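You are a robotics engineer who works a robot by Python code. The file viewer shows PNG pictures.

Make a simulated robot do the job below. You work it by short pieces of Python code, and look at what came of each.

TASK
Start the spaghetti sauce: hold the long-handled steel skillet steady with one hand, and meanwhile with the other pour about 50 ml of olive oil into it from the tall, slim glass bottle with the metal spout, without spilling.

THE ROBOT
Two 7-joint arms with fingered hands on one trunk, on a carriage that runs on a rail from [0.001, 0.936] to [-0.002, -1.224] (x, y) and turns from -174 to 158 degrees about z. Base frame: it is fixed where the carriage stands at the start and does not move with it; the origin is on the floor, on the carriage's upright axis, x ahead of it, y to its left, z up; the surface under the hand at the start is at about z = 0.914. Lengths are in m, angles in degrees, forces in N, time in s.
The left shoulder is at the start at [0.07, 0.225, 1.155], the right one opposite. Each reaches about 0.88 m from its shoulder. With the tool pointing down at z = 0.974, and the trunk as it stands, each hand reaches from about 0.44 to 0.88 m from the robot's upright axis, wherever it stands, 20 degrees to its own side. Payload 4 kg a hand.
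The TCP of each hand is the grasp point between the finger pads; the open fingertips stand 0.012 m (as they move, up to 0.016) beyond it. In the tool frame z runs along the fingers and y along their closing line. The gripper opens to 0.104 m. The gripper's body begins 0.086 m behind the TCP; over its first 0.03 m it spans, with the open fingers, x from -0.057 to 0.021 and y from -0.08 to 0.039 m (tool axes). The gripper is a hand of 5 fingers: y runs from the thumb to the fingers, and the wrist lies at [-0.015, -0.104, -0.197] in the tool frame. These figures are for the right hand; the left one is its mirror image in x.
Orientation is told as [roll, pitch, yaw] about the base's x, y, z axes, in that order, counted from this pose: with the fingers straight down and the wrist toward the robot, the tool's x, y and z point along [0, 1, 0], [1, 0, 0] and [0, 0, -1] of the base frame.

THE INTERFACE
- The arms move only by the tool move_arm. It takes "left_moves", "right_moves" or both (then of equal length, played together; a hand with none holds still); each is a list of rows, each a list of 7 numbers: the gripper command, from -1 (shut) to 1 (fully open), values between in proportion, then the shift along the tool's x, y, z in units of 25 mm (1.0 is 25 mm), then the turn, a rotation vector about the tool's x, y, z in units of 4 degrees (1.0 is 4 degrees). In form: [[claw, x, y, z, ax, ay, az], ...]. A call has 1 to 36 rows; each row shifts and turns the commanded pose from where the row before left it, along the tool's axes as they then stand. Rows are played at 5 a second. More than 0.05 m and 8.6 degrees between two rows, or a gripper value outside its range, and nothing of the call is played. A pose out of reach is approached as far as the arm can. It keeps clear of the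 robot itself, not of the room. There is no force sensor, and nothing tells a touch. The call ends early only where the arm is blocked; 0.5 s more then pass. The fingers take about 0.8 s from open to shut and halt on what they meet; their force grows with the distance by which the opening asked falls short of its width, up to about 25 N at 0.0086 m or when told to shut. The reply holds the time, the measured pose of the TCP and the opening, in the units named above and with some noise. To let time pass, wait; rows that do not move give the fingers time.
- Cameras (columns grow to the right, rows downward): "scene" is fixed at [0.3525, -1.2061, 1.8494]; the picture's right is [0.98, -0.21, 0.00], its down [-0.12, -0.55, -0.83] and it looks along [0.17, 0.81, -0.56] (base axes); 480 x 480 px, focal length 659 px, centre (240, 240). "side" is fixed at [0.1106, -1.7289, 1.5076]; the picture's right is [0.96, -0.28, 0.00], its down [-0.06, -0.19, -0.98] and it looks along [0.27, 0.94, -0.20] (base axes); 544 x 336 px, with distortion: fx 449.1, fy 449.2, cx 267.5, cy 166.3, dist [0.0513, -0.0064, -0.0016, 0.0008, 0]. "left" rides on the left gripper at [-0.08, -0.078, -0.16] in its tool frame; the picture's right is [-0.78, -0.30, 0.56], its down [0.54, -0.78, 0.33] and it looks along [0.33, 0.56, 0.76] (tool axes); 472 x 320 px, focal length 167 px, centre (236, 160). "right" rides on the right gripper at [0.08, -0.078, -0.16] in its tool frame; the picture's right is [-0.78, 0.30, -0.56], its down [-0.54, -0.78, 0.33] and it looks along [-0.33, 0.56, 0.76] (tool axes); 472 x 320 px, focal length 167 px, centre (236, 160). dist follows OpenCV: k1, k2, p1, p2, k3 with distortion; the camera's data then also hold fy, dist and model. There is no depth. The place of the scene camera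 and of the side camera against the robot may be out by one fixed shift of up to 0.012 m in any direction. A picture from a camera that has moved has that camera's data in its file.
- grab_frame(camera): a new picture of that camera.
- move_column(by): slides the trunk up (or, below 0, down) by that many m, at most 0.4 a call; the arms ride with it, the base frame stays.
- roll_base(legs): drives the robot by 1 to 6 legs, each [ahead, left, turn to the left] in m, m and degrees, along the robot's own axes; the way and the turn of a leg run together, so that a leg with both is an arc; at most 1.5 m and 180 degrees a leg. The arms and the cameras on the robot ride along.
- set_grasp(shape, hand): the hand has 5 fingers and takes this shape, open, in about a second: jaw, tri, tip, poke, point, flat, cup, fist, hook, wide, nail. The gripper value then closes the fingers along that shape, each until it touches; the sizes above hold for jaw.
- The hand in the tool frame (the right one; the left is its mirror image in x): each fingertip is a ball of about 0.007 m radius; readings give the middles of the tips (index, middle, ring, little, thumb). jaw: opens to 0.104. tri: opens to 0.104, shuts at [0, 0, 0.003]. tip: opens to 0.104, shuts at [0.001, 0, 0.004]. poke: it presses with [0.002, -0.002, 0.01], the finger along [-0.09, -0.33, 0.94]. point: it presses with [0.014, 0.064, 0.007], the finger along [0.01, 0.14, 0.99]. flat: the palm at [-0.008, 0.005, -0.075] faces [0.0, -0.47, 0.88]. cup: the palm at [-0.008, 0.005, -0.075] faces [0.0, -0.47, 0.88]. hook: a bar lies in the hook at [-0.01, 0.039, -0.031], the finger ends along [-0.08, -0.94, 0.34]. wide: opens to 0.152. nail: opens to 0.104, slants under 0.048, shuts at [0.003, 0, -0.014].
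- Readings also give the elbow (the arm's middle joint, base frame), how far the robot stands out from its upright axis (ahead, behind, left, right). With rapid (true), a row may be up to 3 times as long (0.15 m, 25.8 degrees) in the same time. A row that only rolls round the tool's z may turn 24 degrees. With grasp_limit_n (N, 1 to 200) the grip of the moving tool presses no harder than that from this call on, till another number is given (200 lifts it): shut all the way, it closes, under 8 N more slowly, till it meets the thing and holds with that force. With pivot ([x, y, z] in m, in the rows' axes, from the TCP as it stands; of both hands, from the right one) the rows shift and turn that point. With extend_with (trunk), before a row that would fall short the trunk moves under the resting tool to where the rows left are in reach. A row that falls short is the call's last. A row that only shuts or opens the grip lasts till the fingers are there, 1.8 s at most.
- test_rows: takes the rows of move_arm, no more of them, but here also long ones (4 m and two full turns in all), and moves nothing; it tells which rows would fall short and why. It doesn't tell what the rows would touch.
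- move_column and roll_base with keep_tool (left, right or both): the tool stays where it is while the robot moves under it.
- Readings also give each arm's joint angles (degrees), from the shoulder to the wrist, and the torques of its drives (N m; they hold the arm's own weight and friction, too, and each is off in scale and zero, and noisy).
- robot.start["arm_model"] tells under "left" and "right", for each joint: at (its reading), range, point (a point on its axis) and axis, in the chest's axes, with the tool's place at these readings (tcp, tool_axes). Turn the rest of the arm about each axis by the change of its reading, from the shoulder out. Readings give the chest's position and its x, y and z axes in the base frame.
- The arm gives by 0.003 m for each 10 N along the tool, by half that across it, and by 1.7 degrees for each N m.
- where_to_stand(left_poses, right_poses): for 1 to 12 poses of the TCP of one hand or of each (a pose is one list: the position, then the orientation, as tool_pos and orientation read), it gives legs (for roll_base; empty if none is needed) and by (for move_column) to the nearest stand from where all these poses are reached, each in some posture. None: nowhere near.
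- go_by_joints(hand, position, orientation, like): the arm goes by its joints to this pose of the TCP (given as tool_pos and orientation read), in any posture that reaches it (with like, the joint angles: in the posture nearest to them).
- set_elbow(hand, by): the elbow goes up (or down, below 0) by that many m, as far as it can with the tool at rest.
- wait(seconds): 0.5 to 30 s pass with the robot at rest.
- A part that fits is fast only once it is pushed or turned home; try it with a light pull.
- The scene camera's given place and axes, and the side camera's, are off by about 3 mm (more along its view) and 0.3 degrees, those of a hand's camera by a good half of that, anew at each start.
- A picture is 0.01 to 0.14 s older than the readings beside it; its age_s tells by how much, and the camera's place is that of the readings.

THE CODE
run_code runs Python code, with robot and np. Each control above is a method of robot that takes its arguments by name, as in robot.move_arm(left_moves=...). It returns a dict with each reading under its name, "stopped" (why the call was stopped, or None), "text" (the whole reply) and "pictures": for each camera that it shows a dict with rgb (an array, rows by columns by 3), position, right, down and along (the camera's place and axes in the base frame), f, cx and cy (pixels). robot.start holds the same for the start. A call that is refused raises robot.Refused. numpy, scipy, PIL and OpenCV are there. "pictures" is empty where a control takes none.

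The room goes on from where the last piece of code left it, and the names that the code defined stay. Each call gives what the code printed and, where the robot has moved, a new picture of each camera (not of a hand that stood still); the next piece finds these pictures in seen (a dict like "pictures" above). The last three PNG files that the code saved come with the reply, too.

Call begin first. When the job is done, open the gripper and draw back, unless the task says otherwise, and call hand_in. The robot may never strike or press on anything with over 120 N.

Request:
begin()

```text
The code runs in /workdir/runs/start0.
clock: 0.0
left_tool_pos: [0.4506, 0.0344, 1.251]
left_orientation: [-0.2, -0.1, 0.1]
left_gripper_width: 0.1039
left_shape: jaw
left_fingertips: [[-0.0056, 0.0586, 0.003], [0.01, 0.0591, 0.0041], [0.0278, 0.06, 0.0002], [0.043, 0.0566, -0.0193], [0.0003, -0.0599, 0.0018]]
left_joint angles: [117.9, 22.6, -67.1, 103.6, 86.0, -110.7, 78.7]
left_joint torques: [20.01, 0.35, 4.75, -2.84, -0.51, 0.23, 0.05]
left_elbow: [0.35, 0.3409, 1.3085]
right_tool_pos: [0.3567, -0.3797, 1.3084]
right_orientation: [0.1, 0.0, 0.0]
right_gripper_width: 0.1036
right_shape: jaw
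right_fingertips: [[0.006, 0.0579, 0.0029], [-0.0114, 0.0586, 0.0044], [-0.0285, 0.0592, -0.0005], [-0.0432, 0.057, -0.0184], [0.0, -0.0597, 0.0023]]
right_joint angles: [22.6, 119.1, 24.9, 105.7, -60.8, 89.9, -154.3]
right_joint torques: [3.08, 10.23, 4.79, -3.62, -0.35, -0.73, 0.04]
right_elbow: [0.0206, -0.5189, 1.323]
trunk travel left (down, up): [-0.65, 0.29]
robot x, y, heading: [-0.0019, -0.0012, -0.1]
stands out: [0.526, 0.228, 1.156, 1.444]
chest position: [-0.0005, -0.0001, 1.155]
chest axes: [[1.0, 0.0, 0.0], [0.0, 1.0, 0.0], [0.0, 0.0, 1.0]]
at 0 s; pictures: scene, right, left, side
```

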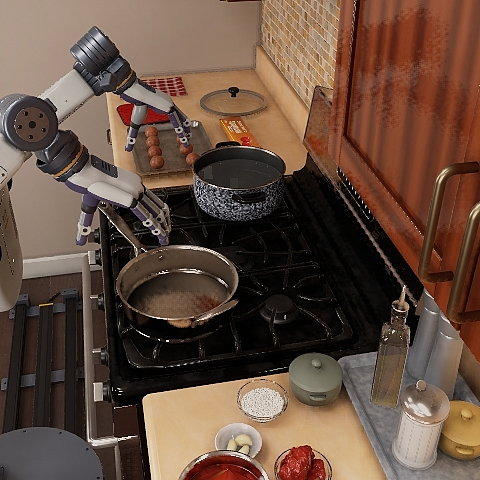

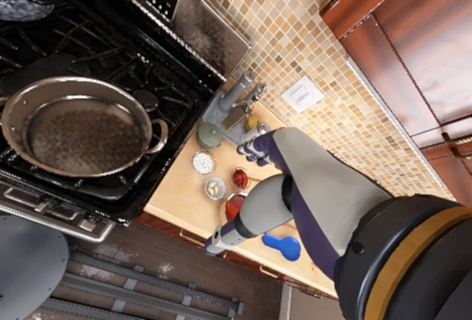

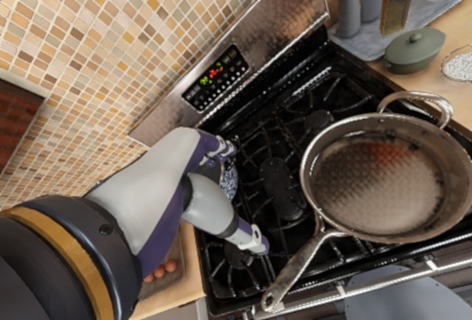

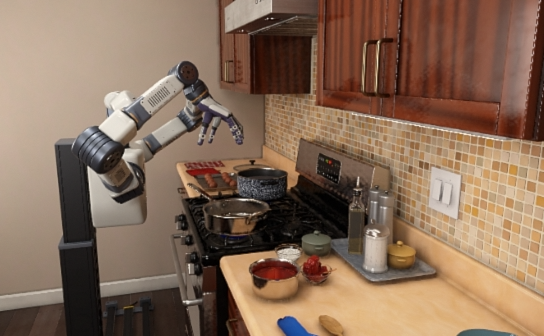

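```python
import numpy as np, cv2, json
from PIL import Image
S=robot.start
print(S.keys())
for k,v in S['pictures'].items():
    print(k,{a:(b if a!='rgb' else b.shape) for a,b in v.items()})
print(json.dumps(S['arm_model'],default=lambda o:np.array(o).tolist()))
def up(p,box=None,s=3,name='a.png',grid=0):
    im=p['rgb'] if isinstance(p,dict) else p
    if box is None: box=(0,0,im.shape[1],im.shape[0])
    x0,y0,x1,y1=box
    c=cv2.resize(im[y0:y1,x0:x1],None,fx=s,fy=s,interpolation=cv2.INTER_CUBIC).copy()
    if grid:
        for x in range((x0//grid+1)*grid,x1,grid):
            X=int((x-x0+0.5)*s); cv2.line(c,(X,0),(X,8),(0,255,0),1); cv2.putText(c,str(x),(X-10,20),0,0.4,(0,255,0),1)
        for y in range((y0//grid+1)*grid,y1,grid):
            Y=int((y-y0+0.5)*s); cv2.line(c,(0,Y),(8,Y),(0,255,0),1); cv2.putText(c,str(y),(10,Y+4),0,0.4,(0,255,0),1)
    Image.fromarray(c).save(name)
P0=S['pictures']
up(P0['scene'],(280,260,480,480),5,'a.png',20)
up(P0['scene'],(70,170,290,370),5,'b.png',20)
up(P0['side'],(160,130,460,320),4,'c.png',20)
```

```text
dict_keys(['stopped', 'text', 'clock', 'left_tool_pos', 'left_orientation', 'left_gripper_width', 'left_shape', 'left_fingertips', 'left_joint angles', 'left_joint torques', 'left_elbow', 'right_tool_pos', 'right_orientation', 'right_gripper_width', 'right_shape', 'right_fingertips', 'right_joint angles', 'right_joint torques', 'right_elbow', 'trunk travel left (down, up)', 'robot x, y, heading', 'stands out', 'chest position', 'chest axes', 'pictures', 'arm_model'])
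scene {'position': array([ 0.3525, -1.2061,  1.8494]), 'right': array([ 0.9777, -0.21  ,  0.    ]), 'down': array([-0.1174, -0.5465, -0.8292]), 'along': array([ 0.1742,  0.8107, -0.5589]), 'f': 659.4, 'cx': 240.0, 'cy': 240.0, 'age_s': 0.034, 'rgb': (480, 480, 3)}
right {'position': array([ 0.2771, -0.2992,  1.4715]), 'right': array([ 0.2962, -0.7756,  0.5574]), 'down': array([-0.7759, -0.5358, -0.333 ]), 'along': array([ 0.557 , -0.3338, -0.7605]), 'f': 166.6, 'cx': 236.0, 'cy': 160.0, 'age_s': 0.025, 'rgb': (320, 472, 3)}
left {'position': array([ 0.3724, -0.0457,  1.4124]), 'right': array([-0.2944, -0.7775, -0.5558]), 'down': array([-0.7777,  0.5329, -0.3335]), 'along': array([ 0.5554,  0.334 , -0.7615]), 'f': 166.6, 'cx': 236.0, 'cy': 160.0, 'age_s': 0.027, 'rgb': (320, 472, 3)}
side {'position': array([ 0.1106, -1.7289,  1.5076]), 'right': array([ 0.9603, -0.2791,  0.    ]), 'down': array([-0.0565, -0.1944, -0.9793]), 'along': array([ 0.2733,  0.9404, -0.2025]), 'f': 449.1, 'cx': 267.5, 'cy': 166.3, 'fy': 449.2, 'dist': array([ 0.0513, -0.0064, -0.0016,  0.0008,  0.    ]), 'model': 'radial', 'age_s': 0.035, 'rgb': (336, 544, 3)}
{"left": {"at": [117.89, 22.6, -67.11, 103.6, 86.04, -110.69, 78.67], "range": [[-66.0, 170.0], [-23.0, 147.0], [-147.0, 147.0], [2.0, 144.0], [-164.0, 164.0], [-115.0, 115.0], [-172.0, 172.0]], "point": [[0.07, 0.155, 0.0], [0.07, 0.225, 0.0], [0.1532, 0.2642, 0.0441], [0.35, 0.3386, 0.1571], [0.3599, 0.2482, 0.2081], [0.3458, 0.0487, 0.2938], [0.3789, 0.0487, 0.2499]], "axis": [[0.0, -1.0, 0.0], [-0.4679, 0.0, 0.8838], [-0.8159, -0.3843, -0.4319], [0.5631, -0.3591, -0.7443], [0.0646, 0.917, -0.3936], [-0.783, -0.198, -0.5897], [-0.6016, 0.0, 0.7988]], "slides": [false, false, false, false, false, false, false], "tcp": [0.4502, 0.0336, 0.0965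], "tool_axes": [[-0.0013, 1.0, -0.0009], [1.0, 0.0013, -0.0002], [-0.0002, -0.0009, -1.0]]}, "right": {"at": [22.59, 119.05, 24.89, 105.69, -60.78, 89.89, -154.34], "range": [[-66.0, 170.0], [-23.0, 147.0], [-147.0, 147.0], [2.0, 144.0], [-164.0, 164.0], [-115.0, 115.0], [-172.0, 172.0]], "point": [[0.07, -0.155, 0.0], [0.07, -0.225, 0.0], [0.0509, -0.3142, 0.0457], [0.0205, -0.5181, 0.1662], [0.0944, -0.4895, 0.234], [0.2513, -0.3953, 0.3518], [0.2844, -0.3953, 0.3079]], "axis": [[0.0, -1.0, 0.0], [-0.9233, 0.0, -0.3841], [-0.1865, -0.8742, 0.4483], [-0.6932, 0.4405, 0.5705], [0.7207, 0.4331, 0.5413], [-0.3459, 0.9013, -0.2607], [0.6021, 0.0002, -0.7984]], "slides": [false, false, false, false, false, false, false], "tcp": [0.3558, -0.3802, 0.1546], "tool_axes": [[-0.0002, 1.0, 0.0001], [1.0, 0.0002, 0.0004], [0.0004, 0.0001, -1.0]]}}
at 0 s; pictures: a.png, b.png, c.png
```

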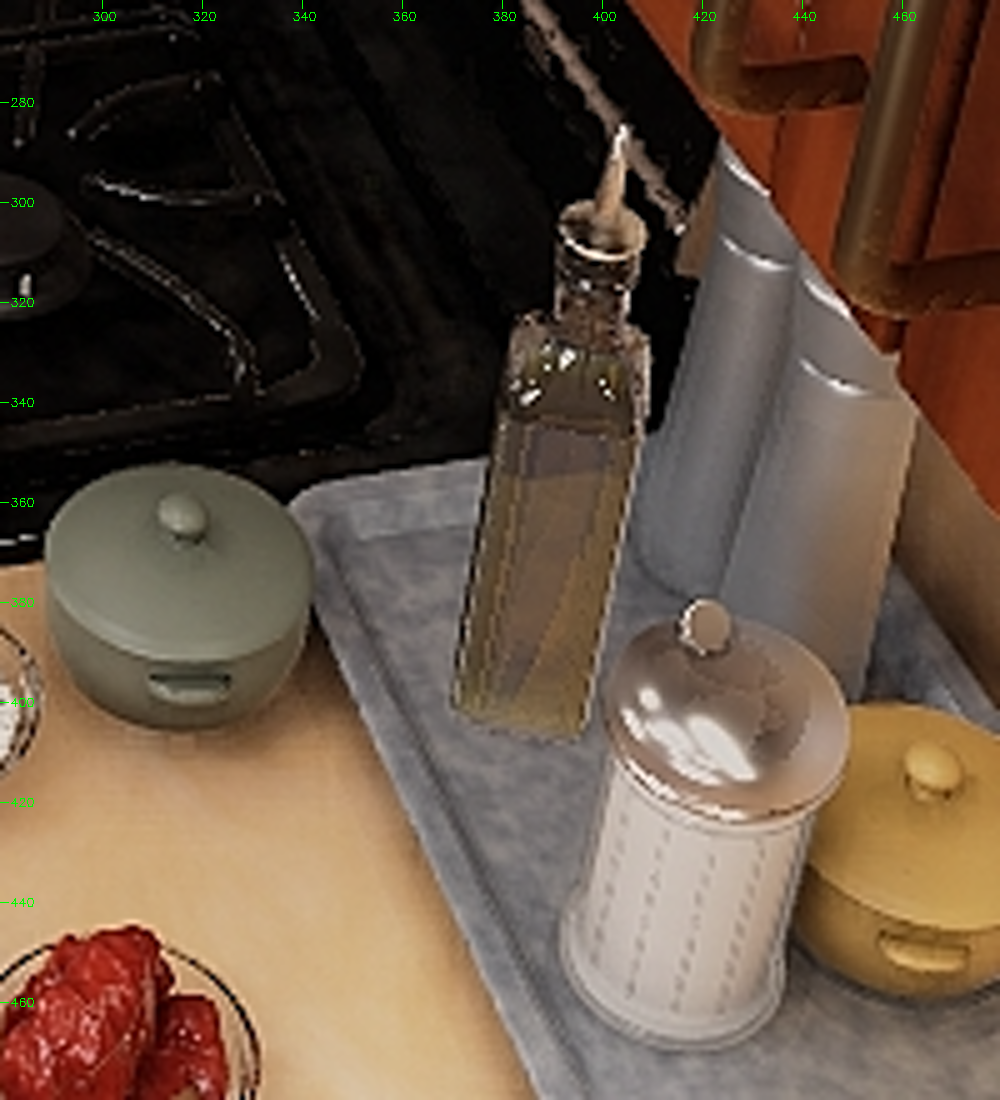

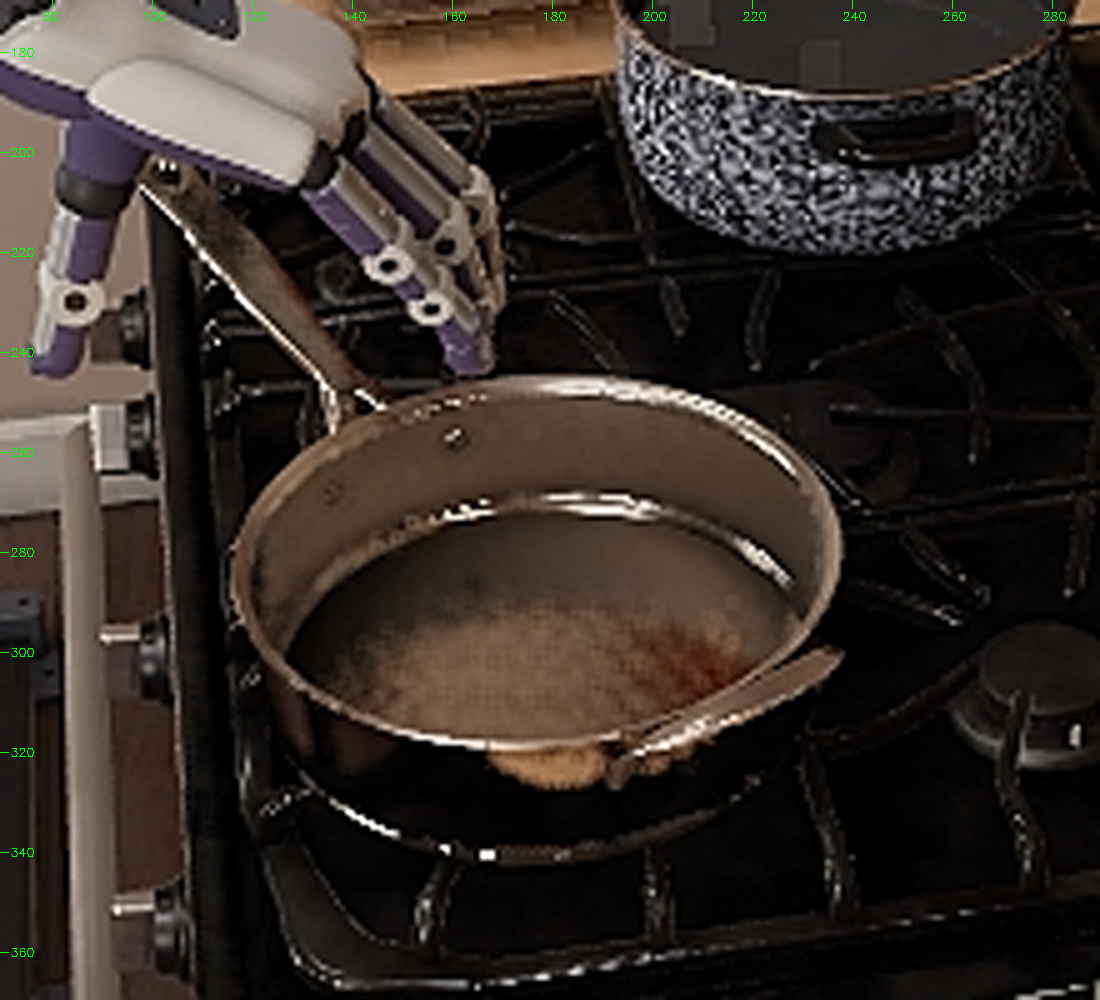

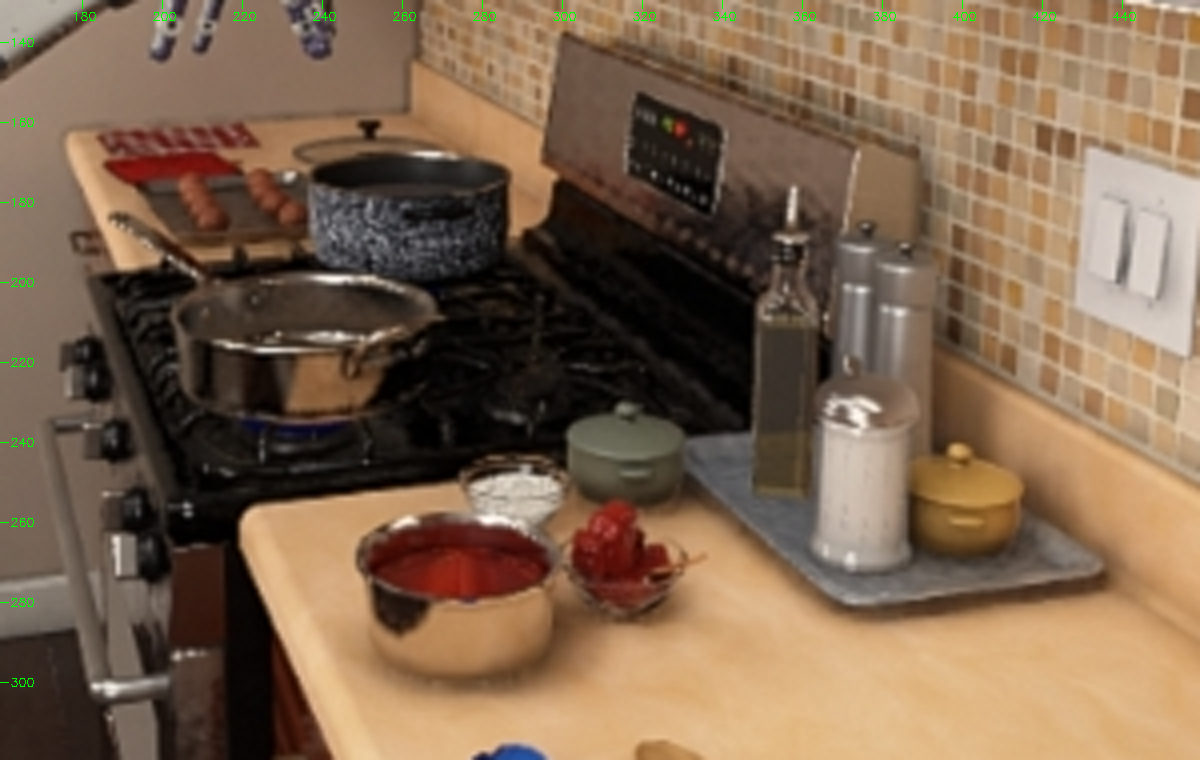

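```python
from scipy.spatial.transform import Rotation as Rot
from scipy.optimize import least_squares
np.set_printoptions(precision=4,suppress=True,linewidth=150)
def ray(p,u,v):
    if 'dist' in p:
        K=np.array([[p['f'],0,p['cx']],[0,p['fy'],p['cy']],[0,0,1]])
        x,y=cv2.undistortPoints(np.array([[[u,v]]],float),K,np.array(p['dist']))[0,0]
    else:
        x=(u-p['cx'])/p['f'];y=(v-p['cy'])/p['f']
    d=p['along']+x*p['right']+y*p['down']
    return np.array(p['position']),d/np.linalg.norm(d)
def proj(p,X):
    X=np.atleast_2d(X)-p['position']
    z=X@p['along'];x=X@p['right']/z;y=X@p['down']/z
    if 'dist' in p:
        k1,k2,p1,p2,k3=p['dist'];r2=x*x+y*y;g=1+k1*r2+k2*r2**2+k3*r2**3
        x,y=x*g+2*p1*x*y+p2*(r2+2*x*x),y*g+p1*(r2+2*y*y)+2*p2*x*y
        return np.c_[p['cx']+p['f']*x,p['cy']+p['fy']*y]
    return np.c_[p['cx']+p['f']*x,p['cy']+p['f']*y]
def tri(*obs):
    A=np.zeros((3,3));b=np.zeros(3)
    for p,u,v in obs:
        o,d=ray(p,u,v);M=np.eye(3)-np.outer(d,d);A+=M;b+=M@o
    X=np.linalg.solve(A,b)
    return X,[np.round(proj(p,X)[0]-[u,v],1) for p,u,v in obs]
def onz(p,u,v,z):
    o,d=ray(p,u,v);return o+d*(z-o[2])/d[2]
sc,sd,lc,rc=P0['scene'],P0['side'],P0['left'],P0['right']
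print('spout tip',tri((sc,404.3,285),(sd,358,176)))
print('cap',tri((sc,400,305),(sd,357.3,189)))
print('bottom front L',tri((sc,370.5,404),(sd,347.7,252.5)))
print('bottom front R',tri((sc,396,407.5),(sd,360.5,254)))
print('shaker knob',tri((sc,420.7,385),(sd,372.5,220.5)))
print('green knob',tri((sc,316,362.5),(sd,316.5,232)))
print('yellow knob',tri((sc,466,413),(sd,399.3,242.5)))
print('handle end',tri((sc,102,203),(sd,189.5,184),(lc,270,303)))
up(lc,(236,80,472,320),5,'a.png',20)
up(rc,(0,40,300,260),4,'b.png',20)
up(sd,(330,165,410,280),9,'c.png',10)
```

```text
spout tip (array([ 0.8035, -0.4151,  1.1738]), [array([0.8, 0. ]), array([-0.4,  0. ])])
cap (array([ 0.8038, -0.4126,  1.1287]), [array([1. , 0.1]), array([-0.5,  0. ])])
bottom front L (array([ 0.7664, -0.4345,  0.9165]), [array([0.7, 0.1]), array([-0.4,  0. ])])
bottom front R (array([ 0.8097, -0.4473,  0.9113]), [array([-0.4, -0.1]), array([0.2, 0. ])])
shaker knob (array([ 0.7989, -0.5299,  1.0569]), [array([0.9, 0.1]), array([-0.5,  0. ])])
green knob (array([ 0.68  , -0.3656,  0.9736]), [array([1.2, 0.2]), array([-0.6, -0. ])])
yellow knob (array([ 0.8917, -0.5386,  0.9778]), [array([1.4, 0.1]), array([-0.7,  0.1])])
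handle end (array([0.3151, 0.1568, 1.05  ]), [array([0.3, 3.9]), array([ 0.8, -1.3]), array([-1.5,  3.1])])
at 0 s; pictures: a.png, b.png, c.png
```

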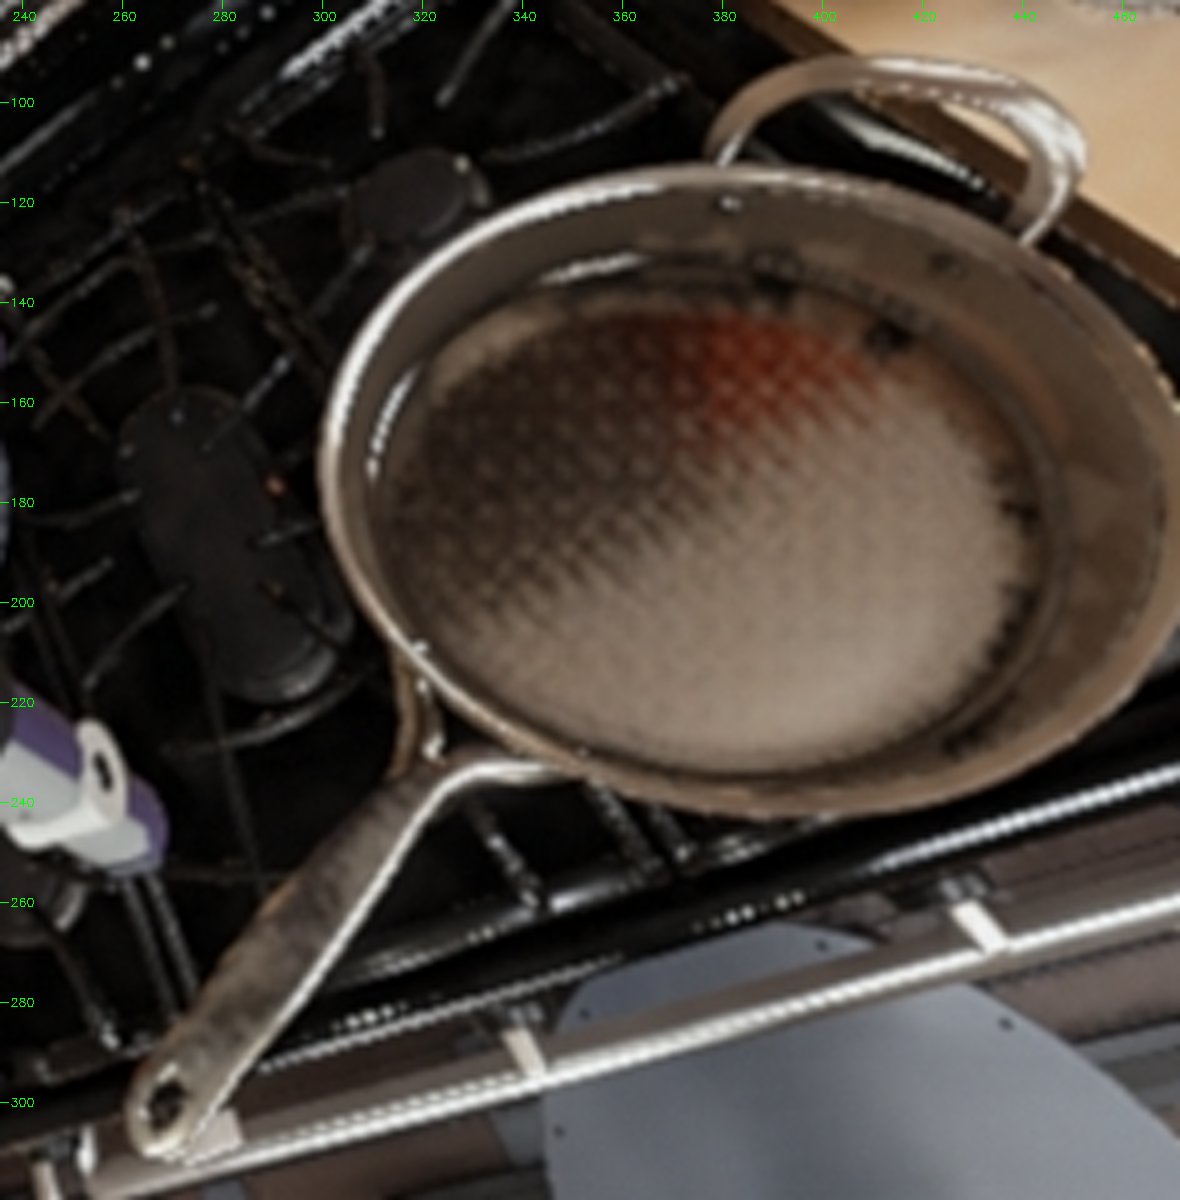

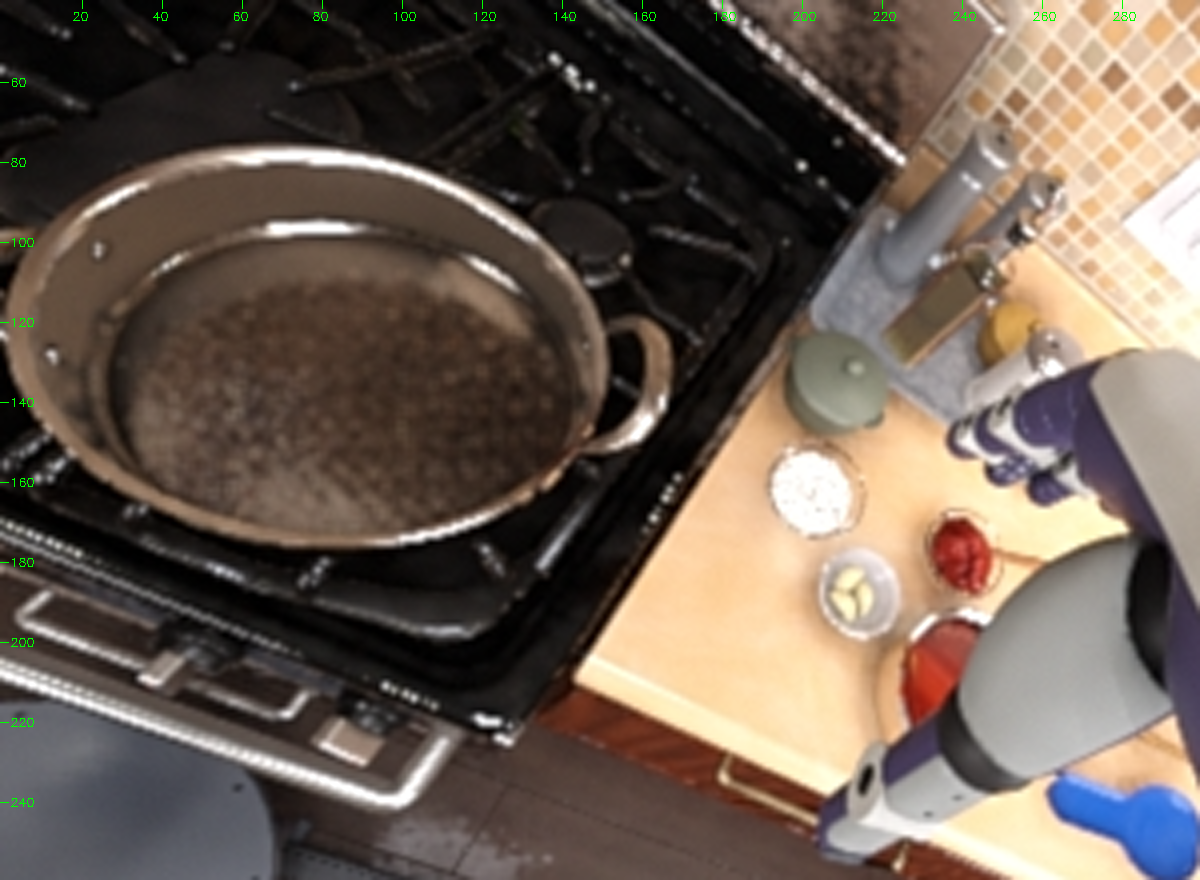

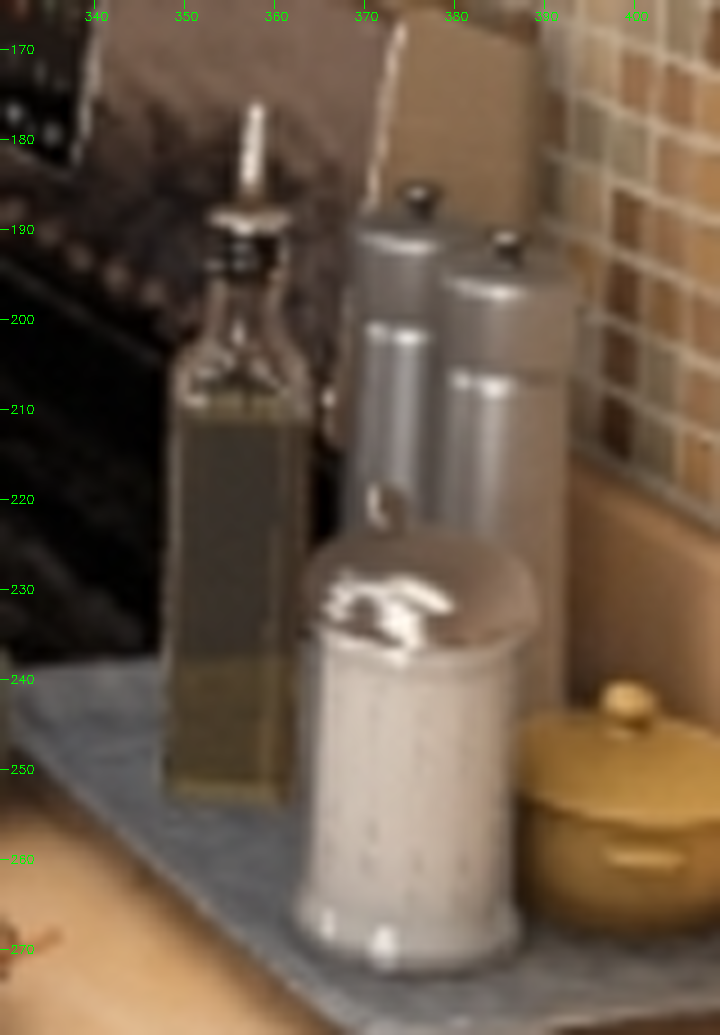

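```python
# rim points (outer edge)
rim={'scene':[(115.5,286),(125,265),(150,249),(180,244.2),(210,248.5),(230,263),(238,279),(140,313.5),(175,319.8),(122,302)],
'left':[(299.3,172),(306,148),(326,126),(360,113),(400,114.5),(450,136),(440,234),(400,243),(360,238),(320,216),(304,194)],
'right':[(1.5,122),(14,96),(40,80),(68,75.7),(100,80),(130,96),(151.5,128),(140,158),(110,173.5),(80,176.3),(45,169),(15,150)],
'side':[(202,207),(240,197),(232,217.3),(268.7,206.5)]}
def res(x):
    r=[]
    for k,L in rim.items():
        t=np.linspace(0,2*np.pi,1440);C=np.c_[x[0]+x[3]*np.cos(t),x[1]+x[3]*np.sin(t),np.full_like(t,x[2])]
        uv=proj(P0[k],C)
        for q in L: r.append(np.min(np.linalg.norm(uv-q,axis=1)))
    return np.array(r)
o=least_squares(res,[0.47,-0.13,1.02,0.13],diff_step=1e-3);print(o.x,o.fun.round(1))
print('hole',tri((sc,103,204),(lc,268.3,300.5)))
print('hole side',proj(sd,tri((sc,103,204),(lc,268.3,300.5))[0]))
print('fork',tri((sc,139,248),(lc,322,232)))
up(sd,(200,0,544,180),3,'a.png',20)
up(sc,(260,0,480,340),3,'b.png',20)
up(sd,(170,170,290,250),9,'c.png',10)
```

```text
[ 0.458  -0.1239  1.0224  0.1256] [2.5 1.9 2.2 1.2 0.4 2.8 2.7 0.4 0.3 2.  0.6 1.1 2.5 2.4 0.3 0.8 2.  2.1 1.5 0.5 0.1 0.3 1.  0.4 0.6 0.6 0.9 0.3 0.4 0.4 0.3 0.  0.1 2.1 1.6 3.  0.6]
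hole (array([0.3212, 0.1473, 1.0625]), [array([1.5, 0.1]), array([0.5, 2.3])])
hole side [[191.9369 180.2249]]
fork (array([0.3901, 0.0073, 1.0241]), [array([ 1.9, -0.4]), array([1.3, 2.2])])
at 0 s; pictures: a.png, b.png, c.png
```

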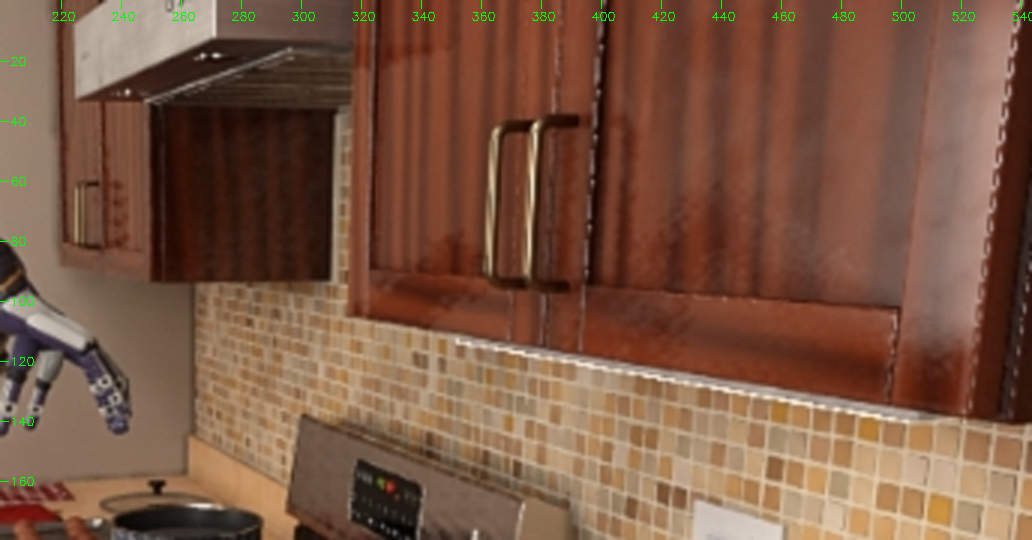

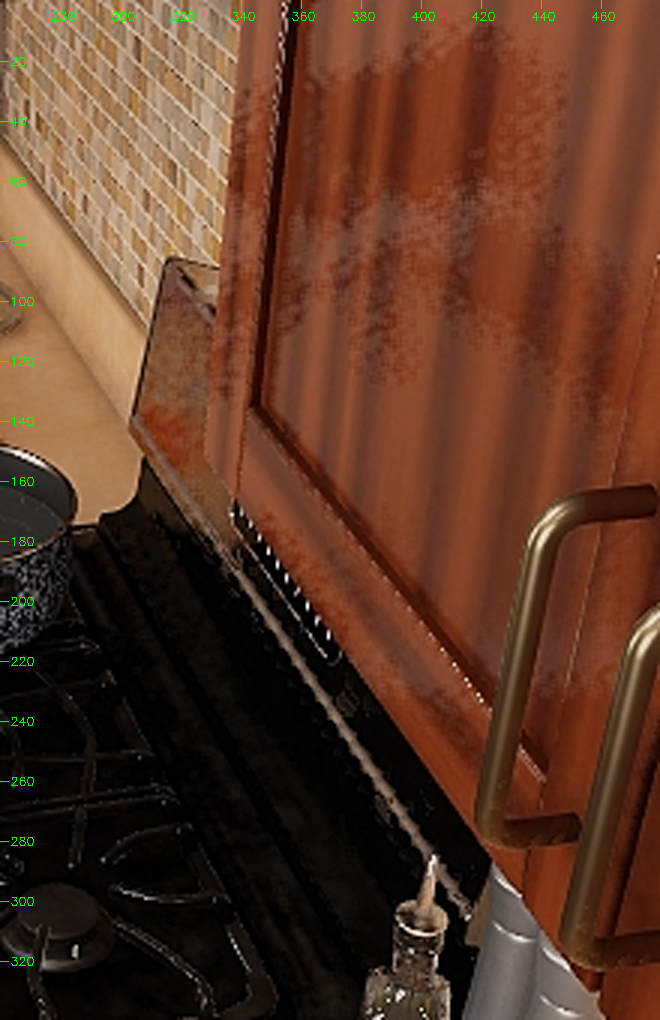

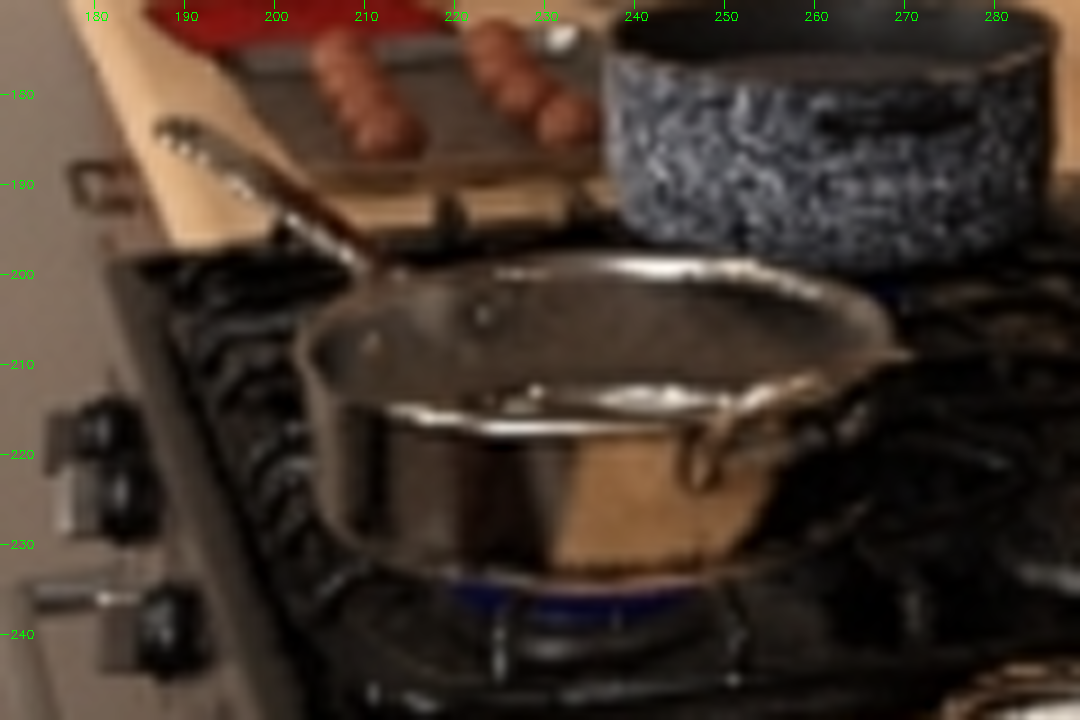

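```python
print('cab corner',tri((sc,327,151),(sd,316,105)))
print('cab handle',tri((sc,422,276),(sd,362.5,92)))
B0=np.array([[0,1,0],[1,0,0],[0,0,-1.]]).T
def Rof(o): return Rot.from_euler('xyz',o,degrees=True).as_matrix()@B0
def oof(R): return Rot.from_matrix(R@B0.T).as_euler('xyz',degrees=True)
def pose(r,h): return np.array(r[h+'_tool_pos']),Rof(r[h+'_orientation'])
def tips(r,h):
    p,R=pose(r,h);return p+np.array(r[h+'_fingertips'])@R.T
def draw(p,pts,box,s,name,col=(0,255,0),grid=20,lines=None):
    up(p,box,s,name,grid);c=np.array(Image.open(name))
    if pts is not None and len(pts):
      for u,v in proj(p,pts):
        cv2.circle(c,(int((u-box[0]+.5)*s),int((v-box[1]+.5)*s)),3,col,-1)
    if lines is not None:
        for L in lines:
            q=((proj(p,np.array(L))-box[:2]+.5)*s).astype(np.int32);cv2.polylines(c,[q],False,(0,255,255),1)
    Image.fromarray(c).save(name)
T=np.r_[tips(S,'left'),tips(S,'right')]
draw(sc,T,(60,110,210,260),7,'a.png')
draw(sd,T,(180,100,260,160),12,'b.png')
draw(rc,T,(190,110,300,270),6,'c.png')
```

```text
cab corner (array([ 0.6705, -0.3586,  1.4066]), [array([1.6, 0.2]), array([-0.7, -0. ])])
cab handle (array([ 0.6328, -0.7439,  1.463 ]), [array([ 0.5, -0. ]), array([-0.2,  0. ])])
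at 0 s; pictures: a.png, b.png, c.png
```

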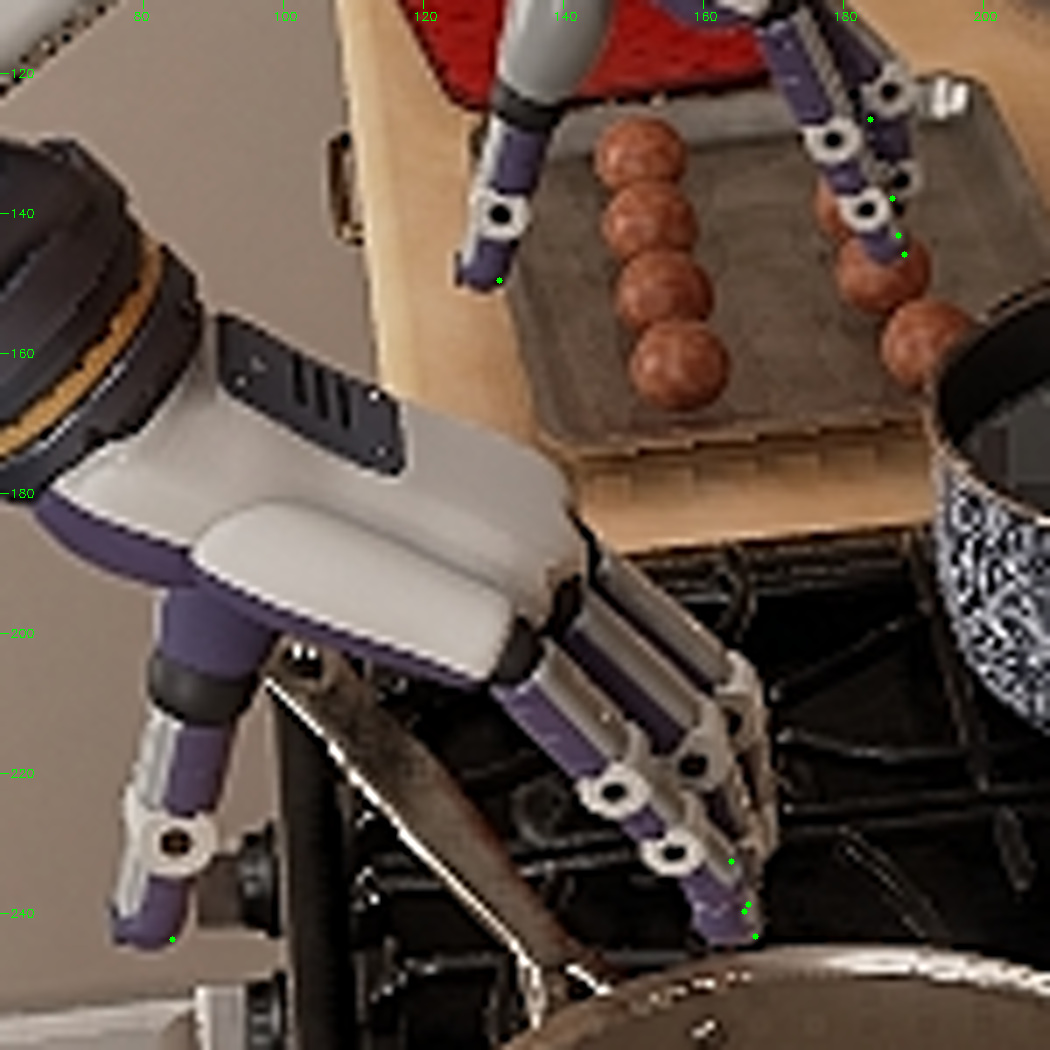

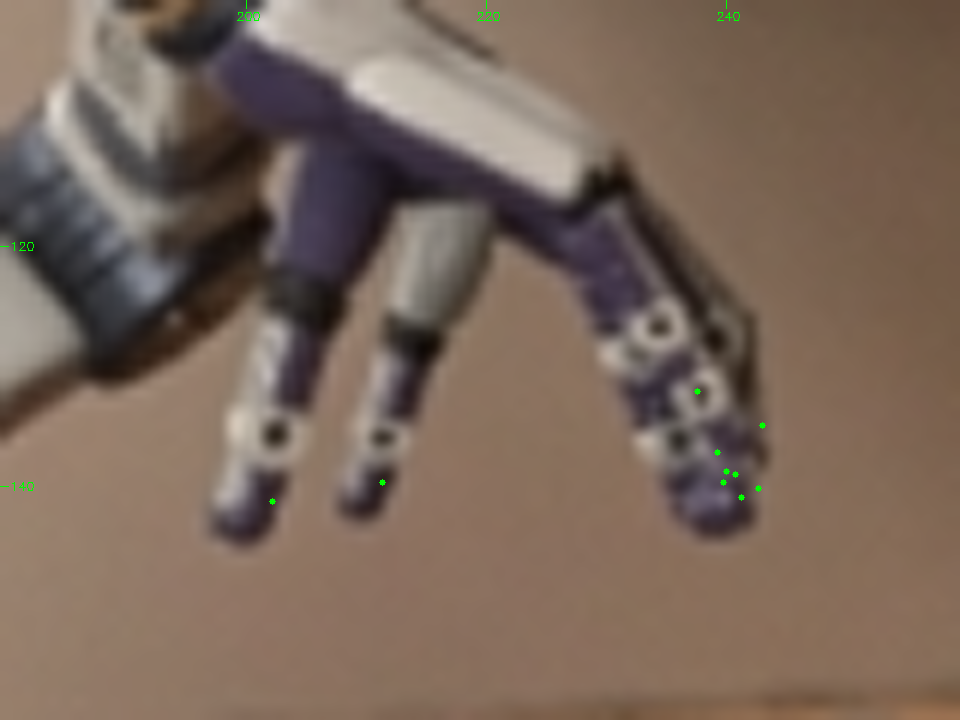

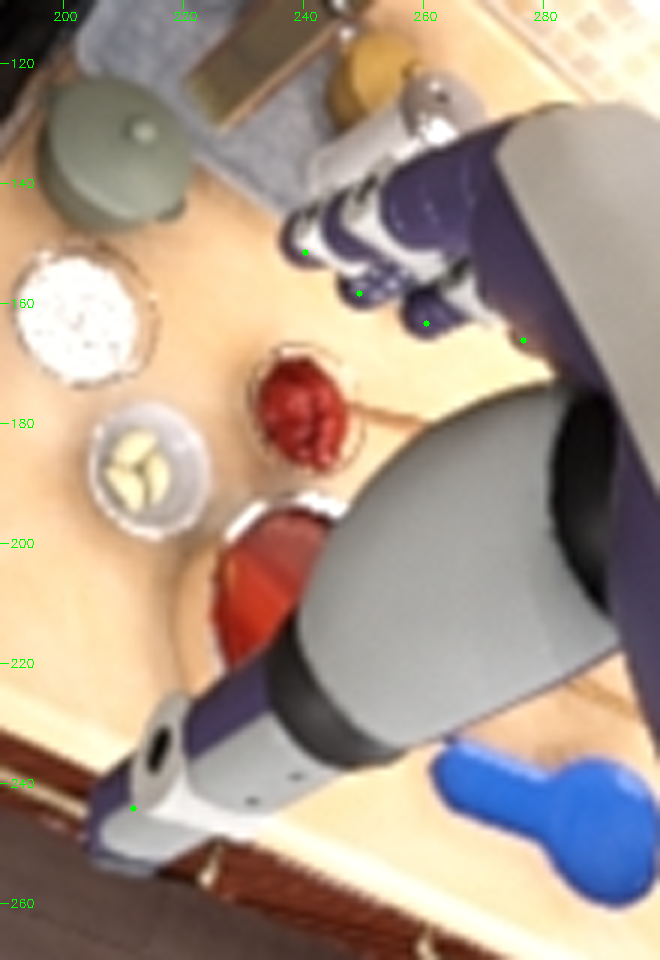

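```python
AM=S['arm_model']
def fk(h,q,ch=(np.array([0,0,1.155]),np.eye(3))):
    m=AM[h];R=np.eye(3);t=np.zeros(3);pts=[]
    for i in range(7):
        a=np.array(m['axis'][i]);a=a/np.linalg.norm(a);p=np.array(m['point'][i])
        pts.append(R@p+t)
        Ri=Rot.from_rotvec(a*np.radians(q[i]-m['at'][i])).as_matrix()
        t=t+R@(p-Ri@p);R=R@Ri
    P=R@np.array(m['tcp'])+t;RR=R@np.array(m['tool_axes']).T
    c,C=ch
    return c+C@P,C@RR,np.array(pts)@C.T+c
def chest(y,hd,dz): return np.array([0,y,1.155+dz]),Rot.from_euler('z',hd,degrees=True).as_matrix()
def chest_r(r): return np.array(r['chest position']),np.array(r['chest axes']).T
def ik(h,P,R,ch,q0,w=1e-4):
    rg=np.array(AM[h]['range']);q0=np.clip(q0,rg[:,0]+1,rg[:,1]-1)
    def f(q):
        p,r,_=fk(h,q,ch)
        return np.r_[(p-P),0.2*Rot.from_matrix(r@R.T).as_rotvec(),w*np.radians(q-q0)]
    o=least_squares(f,q0,bounds=(rg[:,0],rg[:,1]),max_nfev=60)
    return o.x,np.linalg.norm(o.fun[:6]),np.min(np.minimum(o.x-rg[:,0],rg[:,1]-o.x))
def Rz(a): return Rot.from_euler('z',a,degrees=True).as_matrix()
def Rax(ax,a): ax=np.array(ax,float);return Rot.from_rotvec(ax/np.linalg.norm(ax)*np.radians(a)).as_matrix()
def Rgrasp(hd,pitch):
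    z=np.array([np.cos(np.radians(pitch)),0,-np.sin(np.radians(pitch))]);y=np.array([0,-1.,0]);x=np.cross(y,z)
    return Rz(hd)@np.c_[x,y,z]
def sols(h,P,R,ch,n=14,seed=0):
    rs=np.random.RandomState(seed);rg=np.array(AM[h]['range']);out=[]
    for i in range(n):
        q,e,m=ik(h,P,R,ch,rs.uniform(rg[:,0],rg[:,1])*0.8)
        if e<1e-3: out.append((m,q,fk(h,q,ch)[2][3]))
    out.sort(key=lambda a:-a[0]);return out
ch=chest(-0.35,25,0.08)
for nm,h,P,R in [('grasp','right',[0.803,-0.417,1.02],Rgrasp(-16,27)),('handle','left',[0.355,0.085,1.04],Rof([0,0,27]))]:
    print(nm,oof(R))
    for m,q,e in sols(h,np.array(P),R,ch): print(round(m),q.round(0),e.round(2))
```

```text
grasp [  63.    0. -106.]
21 [ 45.  -2.  -1.  65. -69. -91. 142.] [ 0.38 -0.41  1.01]
17 [ 45.  -6.   6.  65. 105.  87. -39.] [ 0.37 -0.39  1.01]
14 [ 45.  -9.  10.  65. -79. -84. 140.] [ 0.37 -0.37  1.01]
13 [ 45. -10.  13.  65.  98.  82. -40.] [ 0.36 -0.37  1.01]
5 [ 48. -18.  26.  65. -94. -74. 140.] [ 0.35 -0.33  1.03]
5 [ 48. -18.  27.  65.  85.  74. -40.] [ 0.35 -0.33  1.03]
4 [  55.   22.  -47.   65.  -22. -111.  162.] [ 0.45 -0.51  1.06]
3 [  59.   25.  -56.   65.  -12. -112.  167.] [ 0.46 -0.52  1.08]
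2 [  82.   29. -101.   65.   30. -109. -170.] [ 0.5  -0.53  1.19]
0 [  80.   29.  -97.   65.   26. -110. -172.] [ 0.49 -0.53  1.18]
0 [  80.   29.  -97.   65.   26. -110. -172.] [ 0.49 -0.53  1.18]
0 [ 102.  -21.  147.   65.  138.  -52. -164.] [ 0.4  -0.29  1.29]
handle [ 0.  0. 27.]
17 [  71.   64.  -67.  127. -126.   82. -117.] [-0.01  0.22  1.19]
16 [  41.   49.  -29.  127. -137.   99. -133.] [0.01 0.18 1.07]
11 [  37.   43.  -23.  127.   39. -104.   42.] [0.02 0.16 1.04]
8 [  35.   38.  -18.  127.   36. -107.   38.] [0.03 0.14 1.02]
6 [  34.   36.  -16.  127.   34. -109.   35.] [0.04 0.13 1.01]
5 [ -34.  142.   18.  127. -120.   36.  -84.] [0.03 0.14 1.45]
0 [  36.  -23.   21.  127.  -24. -114.  -32.] [ 0.2  -0.15  0.99]
0 [  36.  -23.   21.  127.  -24. -114.  -32.] [ 0.2  -0.15  0.99]
0 [ 36. -23.  21. 127. 156. 114. 148.] [ 0.2  -0.15  0.99]
0 [-32. 147.  14. 127.  58. -31. 101.] [0.04 0.12 1.47]
0 [  35.  -22.   20.  127.  -23. -115.  -31.] [ 0.2  -0.14  0.99]
0 [  36.  -23.   21.  127.  -24. -114.  -32.] [ 0.2  -0.15  0.99]
at 0 s; pictures: none, as the robot has not moved
```

```python
Rg=Rgrasp(-16,27)
def swivel_scan(h,P,R,ch,q0,targets):
    rg=np.array(AM[h]['range']);out=[]
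    for E in targets:
        def f(q):
            p,r,pts=fk(h,q,ch)
            return np.r_[(p-P),0.2*Rot.from_matrix(r@R.T).as_rotvec(),0.01*(pts[3]-E)]
        o=least_squares(f,np.clip(q0,rg[:,0]+1,rg[:,1]-1),bounds=(rg[:,0],rg[:,1]),max_nfev=80)
        q=o.x;out.append((q,np.linalg.norm(o.fun[:6]),np.min(np.minimum(q-rg[:,0],rg[:,1]-q)),fk(h,q,ch)[2]))
    return out
for st in [(0,0,0.08),(-0.08,0,0.08),(-0.1,0,0.12)]:
  ch=chest(*st);print(st)
  for nm,P in [('grasp',[0.803,-0.417,1.02]),('pre',[0.70,-0.387,1.06]),('look',[0.66,-0.38,1.15])]:
    for q,e,m,pts in swivel_scan('right',np.array(P),Rg,ch,np.array([45,20,0,65,105,87,-39]),[[0.3,-0.45,1.0],[0.3,-0.55,1.15],[0.3,-0.5,1.3]]):
        print(nm,round(m),round(e,4),q.round(0),pts[3].round(2),pts[5].round(2))
```

```text
(0, 0, 0.08)
grasp 2 0.0 [ 58.  24. -45.  55. 162.  77. -28.] [ 0.35 -0.35  1.08] [ 0.66 -0.27  1.1 ]
grasp 0 0.0 [ 59.  24. -47.  55. 164.  77. -27.] [ 0.35 -0.35  1.08] [ 0.66 -0.27  1.1 ]
grasp 0 0.0 [ 59.  24. -47.  55. 164.  77. -27.] [ 0.35 -0.35  1.08] [ 0.66 -0.27  1.1 ]
pre 1 0.0 [ 47.  33. -40.  90. 163.  98. -34.] [ 0.29 -0.4   1.04] [ 0.55 -0.24  1.14]
pre 0 0.0 [ 48.  34. -42.  90. 164.  98. -33.] [ 0.29 -0.4   1.05] [ 0.55 -0.24  1.14]
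pre 0 0.0 [ 48.  34. -42.  90. 164.  98. -33.] [ 0.29 -0.4   1.05] [ 0.55 -0.24  1.14]
look 3 0.0 [ 49.  32. -32. 103. 161. 108. -48.] [ 0.3  -0.4   1.05] [ 0.51 -0.23  1.23]
look 0 0.0 [ 50.  34. -35. 103. 164. 109. -45.] [ 0.3  -0.41  1.06] [ 0.51 -0.23  1.23]
look 0 0.0 [ 50.  34. -35. 103. 164. 109. -45.] [ 0.3  -0.41  1.06] [ 0.51 -0.23  1.23]
(-0.08, 0, 0.08)
grasp 10 0.0 [ 57.  14. -41.  55. 154.  83. -29.] [ 0.36 -0.38  1.07] [ 0.66 -0.27  1.1 ]
grasp 0 0.0 [ 61.  18. -53.  55. 164.  85. -23.] [ 0.36 -0.39  1.09] [ 0.66 -0.27  1.1 ]
grasp 0 0.0 [ 61.  18. -53.  55. 164.  85. -23.] [ 0.36 -0.39  1.09] [ 0.66 -0.27  1.1 ]
pre 10 0.0 [ 47.  22. -40.  89. 154. 104. -36.] [ 0.31 -0.42  1.03] [ 0.55 -0.24  1.14]
pre 0 0.0 [ 53.  27. -52.  89. 164. 107. -28.] [ 0.32 -0.45  1.06] [ 0.55 -0.24  1.14]
pre 0 0.0 [ 53.  27. -52.  89. 164. 107. -28.] [ 0.32 -0.45  1.06] [ 0.55 -0.24  1.14]
look 1 0.0 [ 50.  20. -34. 101. 151. 114. -50.] [ 0.33 -0.41  1.04] [ 0.51 -0.23  1.23]
look 0 0.0001 [ 51.  22. -37. 101. 153. 115. -48.] [ 0.33 -0.42  1.05] [ 0.51 -0.23  1.23]
look 0 0.0001 [ 51.  22. -37. 101. 154. 115. -48.] [ 0.33 -0.42  1.05] [ 0.51 -0.23  1.23]
(-0.1, 0, 0.12)
grasp 17 0.0 [ 54.   9. -37.  50. 147.  79. -26.] [ 0.35 -0.37  1.09] [ 0.66 -0.27  1.1 ]
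grasp 0 0.0 [ 60.  15. -57.  50. 164.  83. -18.] [ 0.36 -0.4   1.12] [ 0.66 -0.27  1.1 ]
grasp 0 0.0 [ 60.  15. -57.  50. 164.  83. -18.] [ 0.36 -0.4   1.12] [ 0.66 -0.27  1.1 ]
pre 14 0.0 [ 42.  17. -39.  86. 148. 101. -34.] [ 0.3  -0.41  1.04] [ 0.55 -0.24  1.14]
pre 0 0.0 [ 52.  25. -56.  86. 164. 106. -22.] [ 0.32 -0.46  1.09] [ 0.55 -0.24  1.14]
pre 0 0.0 [ 52.  25. -56.  86. 164. 106. -22.] [ 0.32 -0.46  1.09] [ 0.55 -0.24  1.14]
look 4 0.0 [ 45.  16. -34. 100. 145. 111. -48.] [ 0.31 -0.41  1.05] [ 0.51 -0.23  1.23]
look 0 0.0001 [ 50.  22. -42. 100. 154. 115. -41.] [ 0.32 -0.44  1.08] [ 0.51 -0.23  1.23]
look 0 0.0001 [ 50.  22. -42. 100. 154. 115. -41.] [ 0.32 -0.44  1.08] [ 0.51 -0.23  1.23]
at 0 s; pictures: none, as the robot has not moved
```

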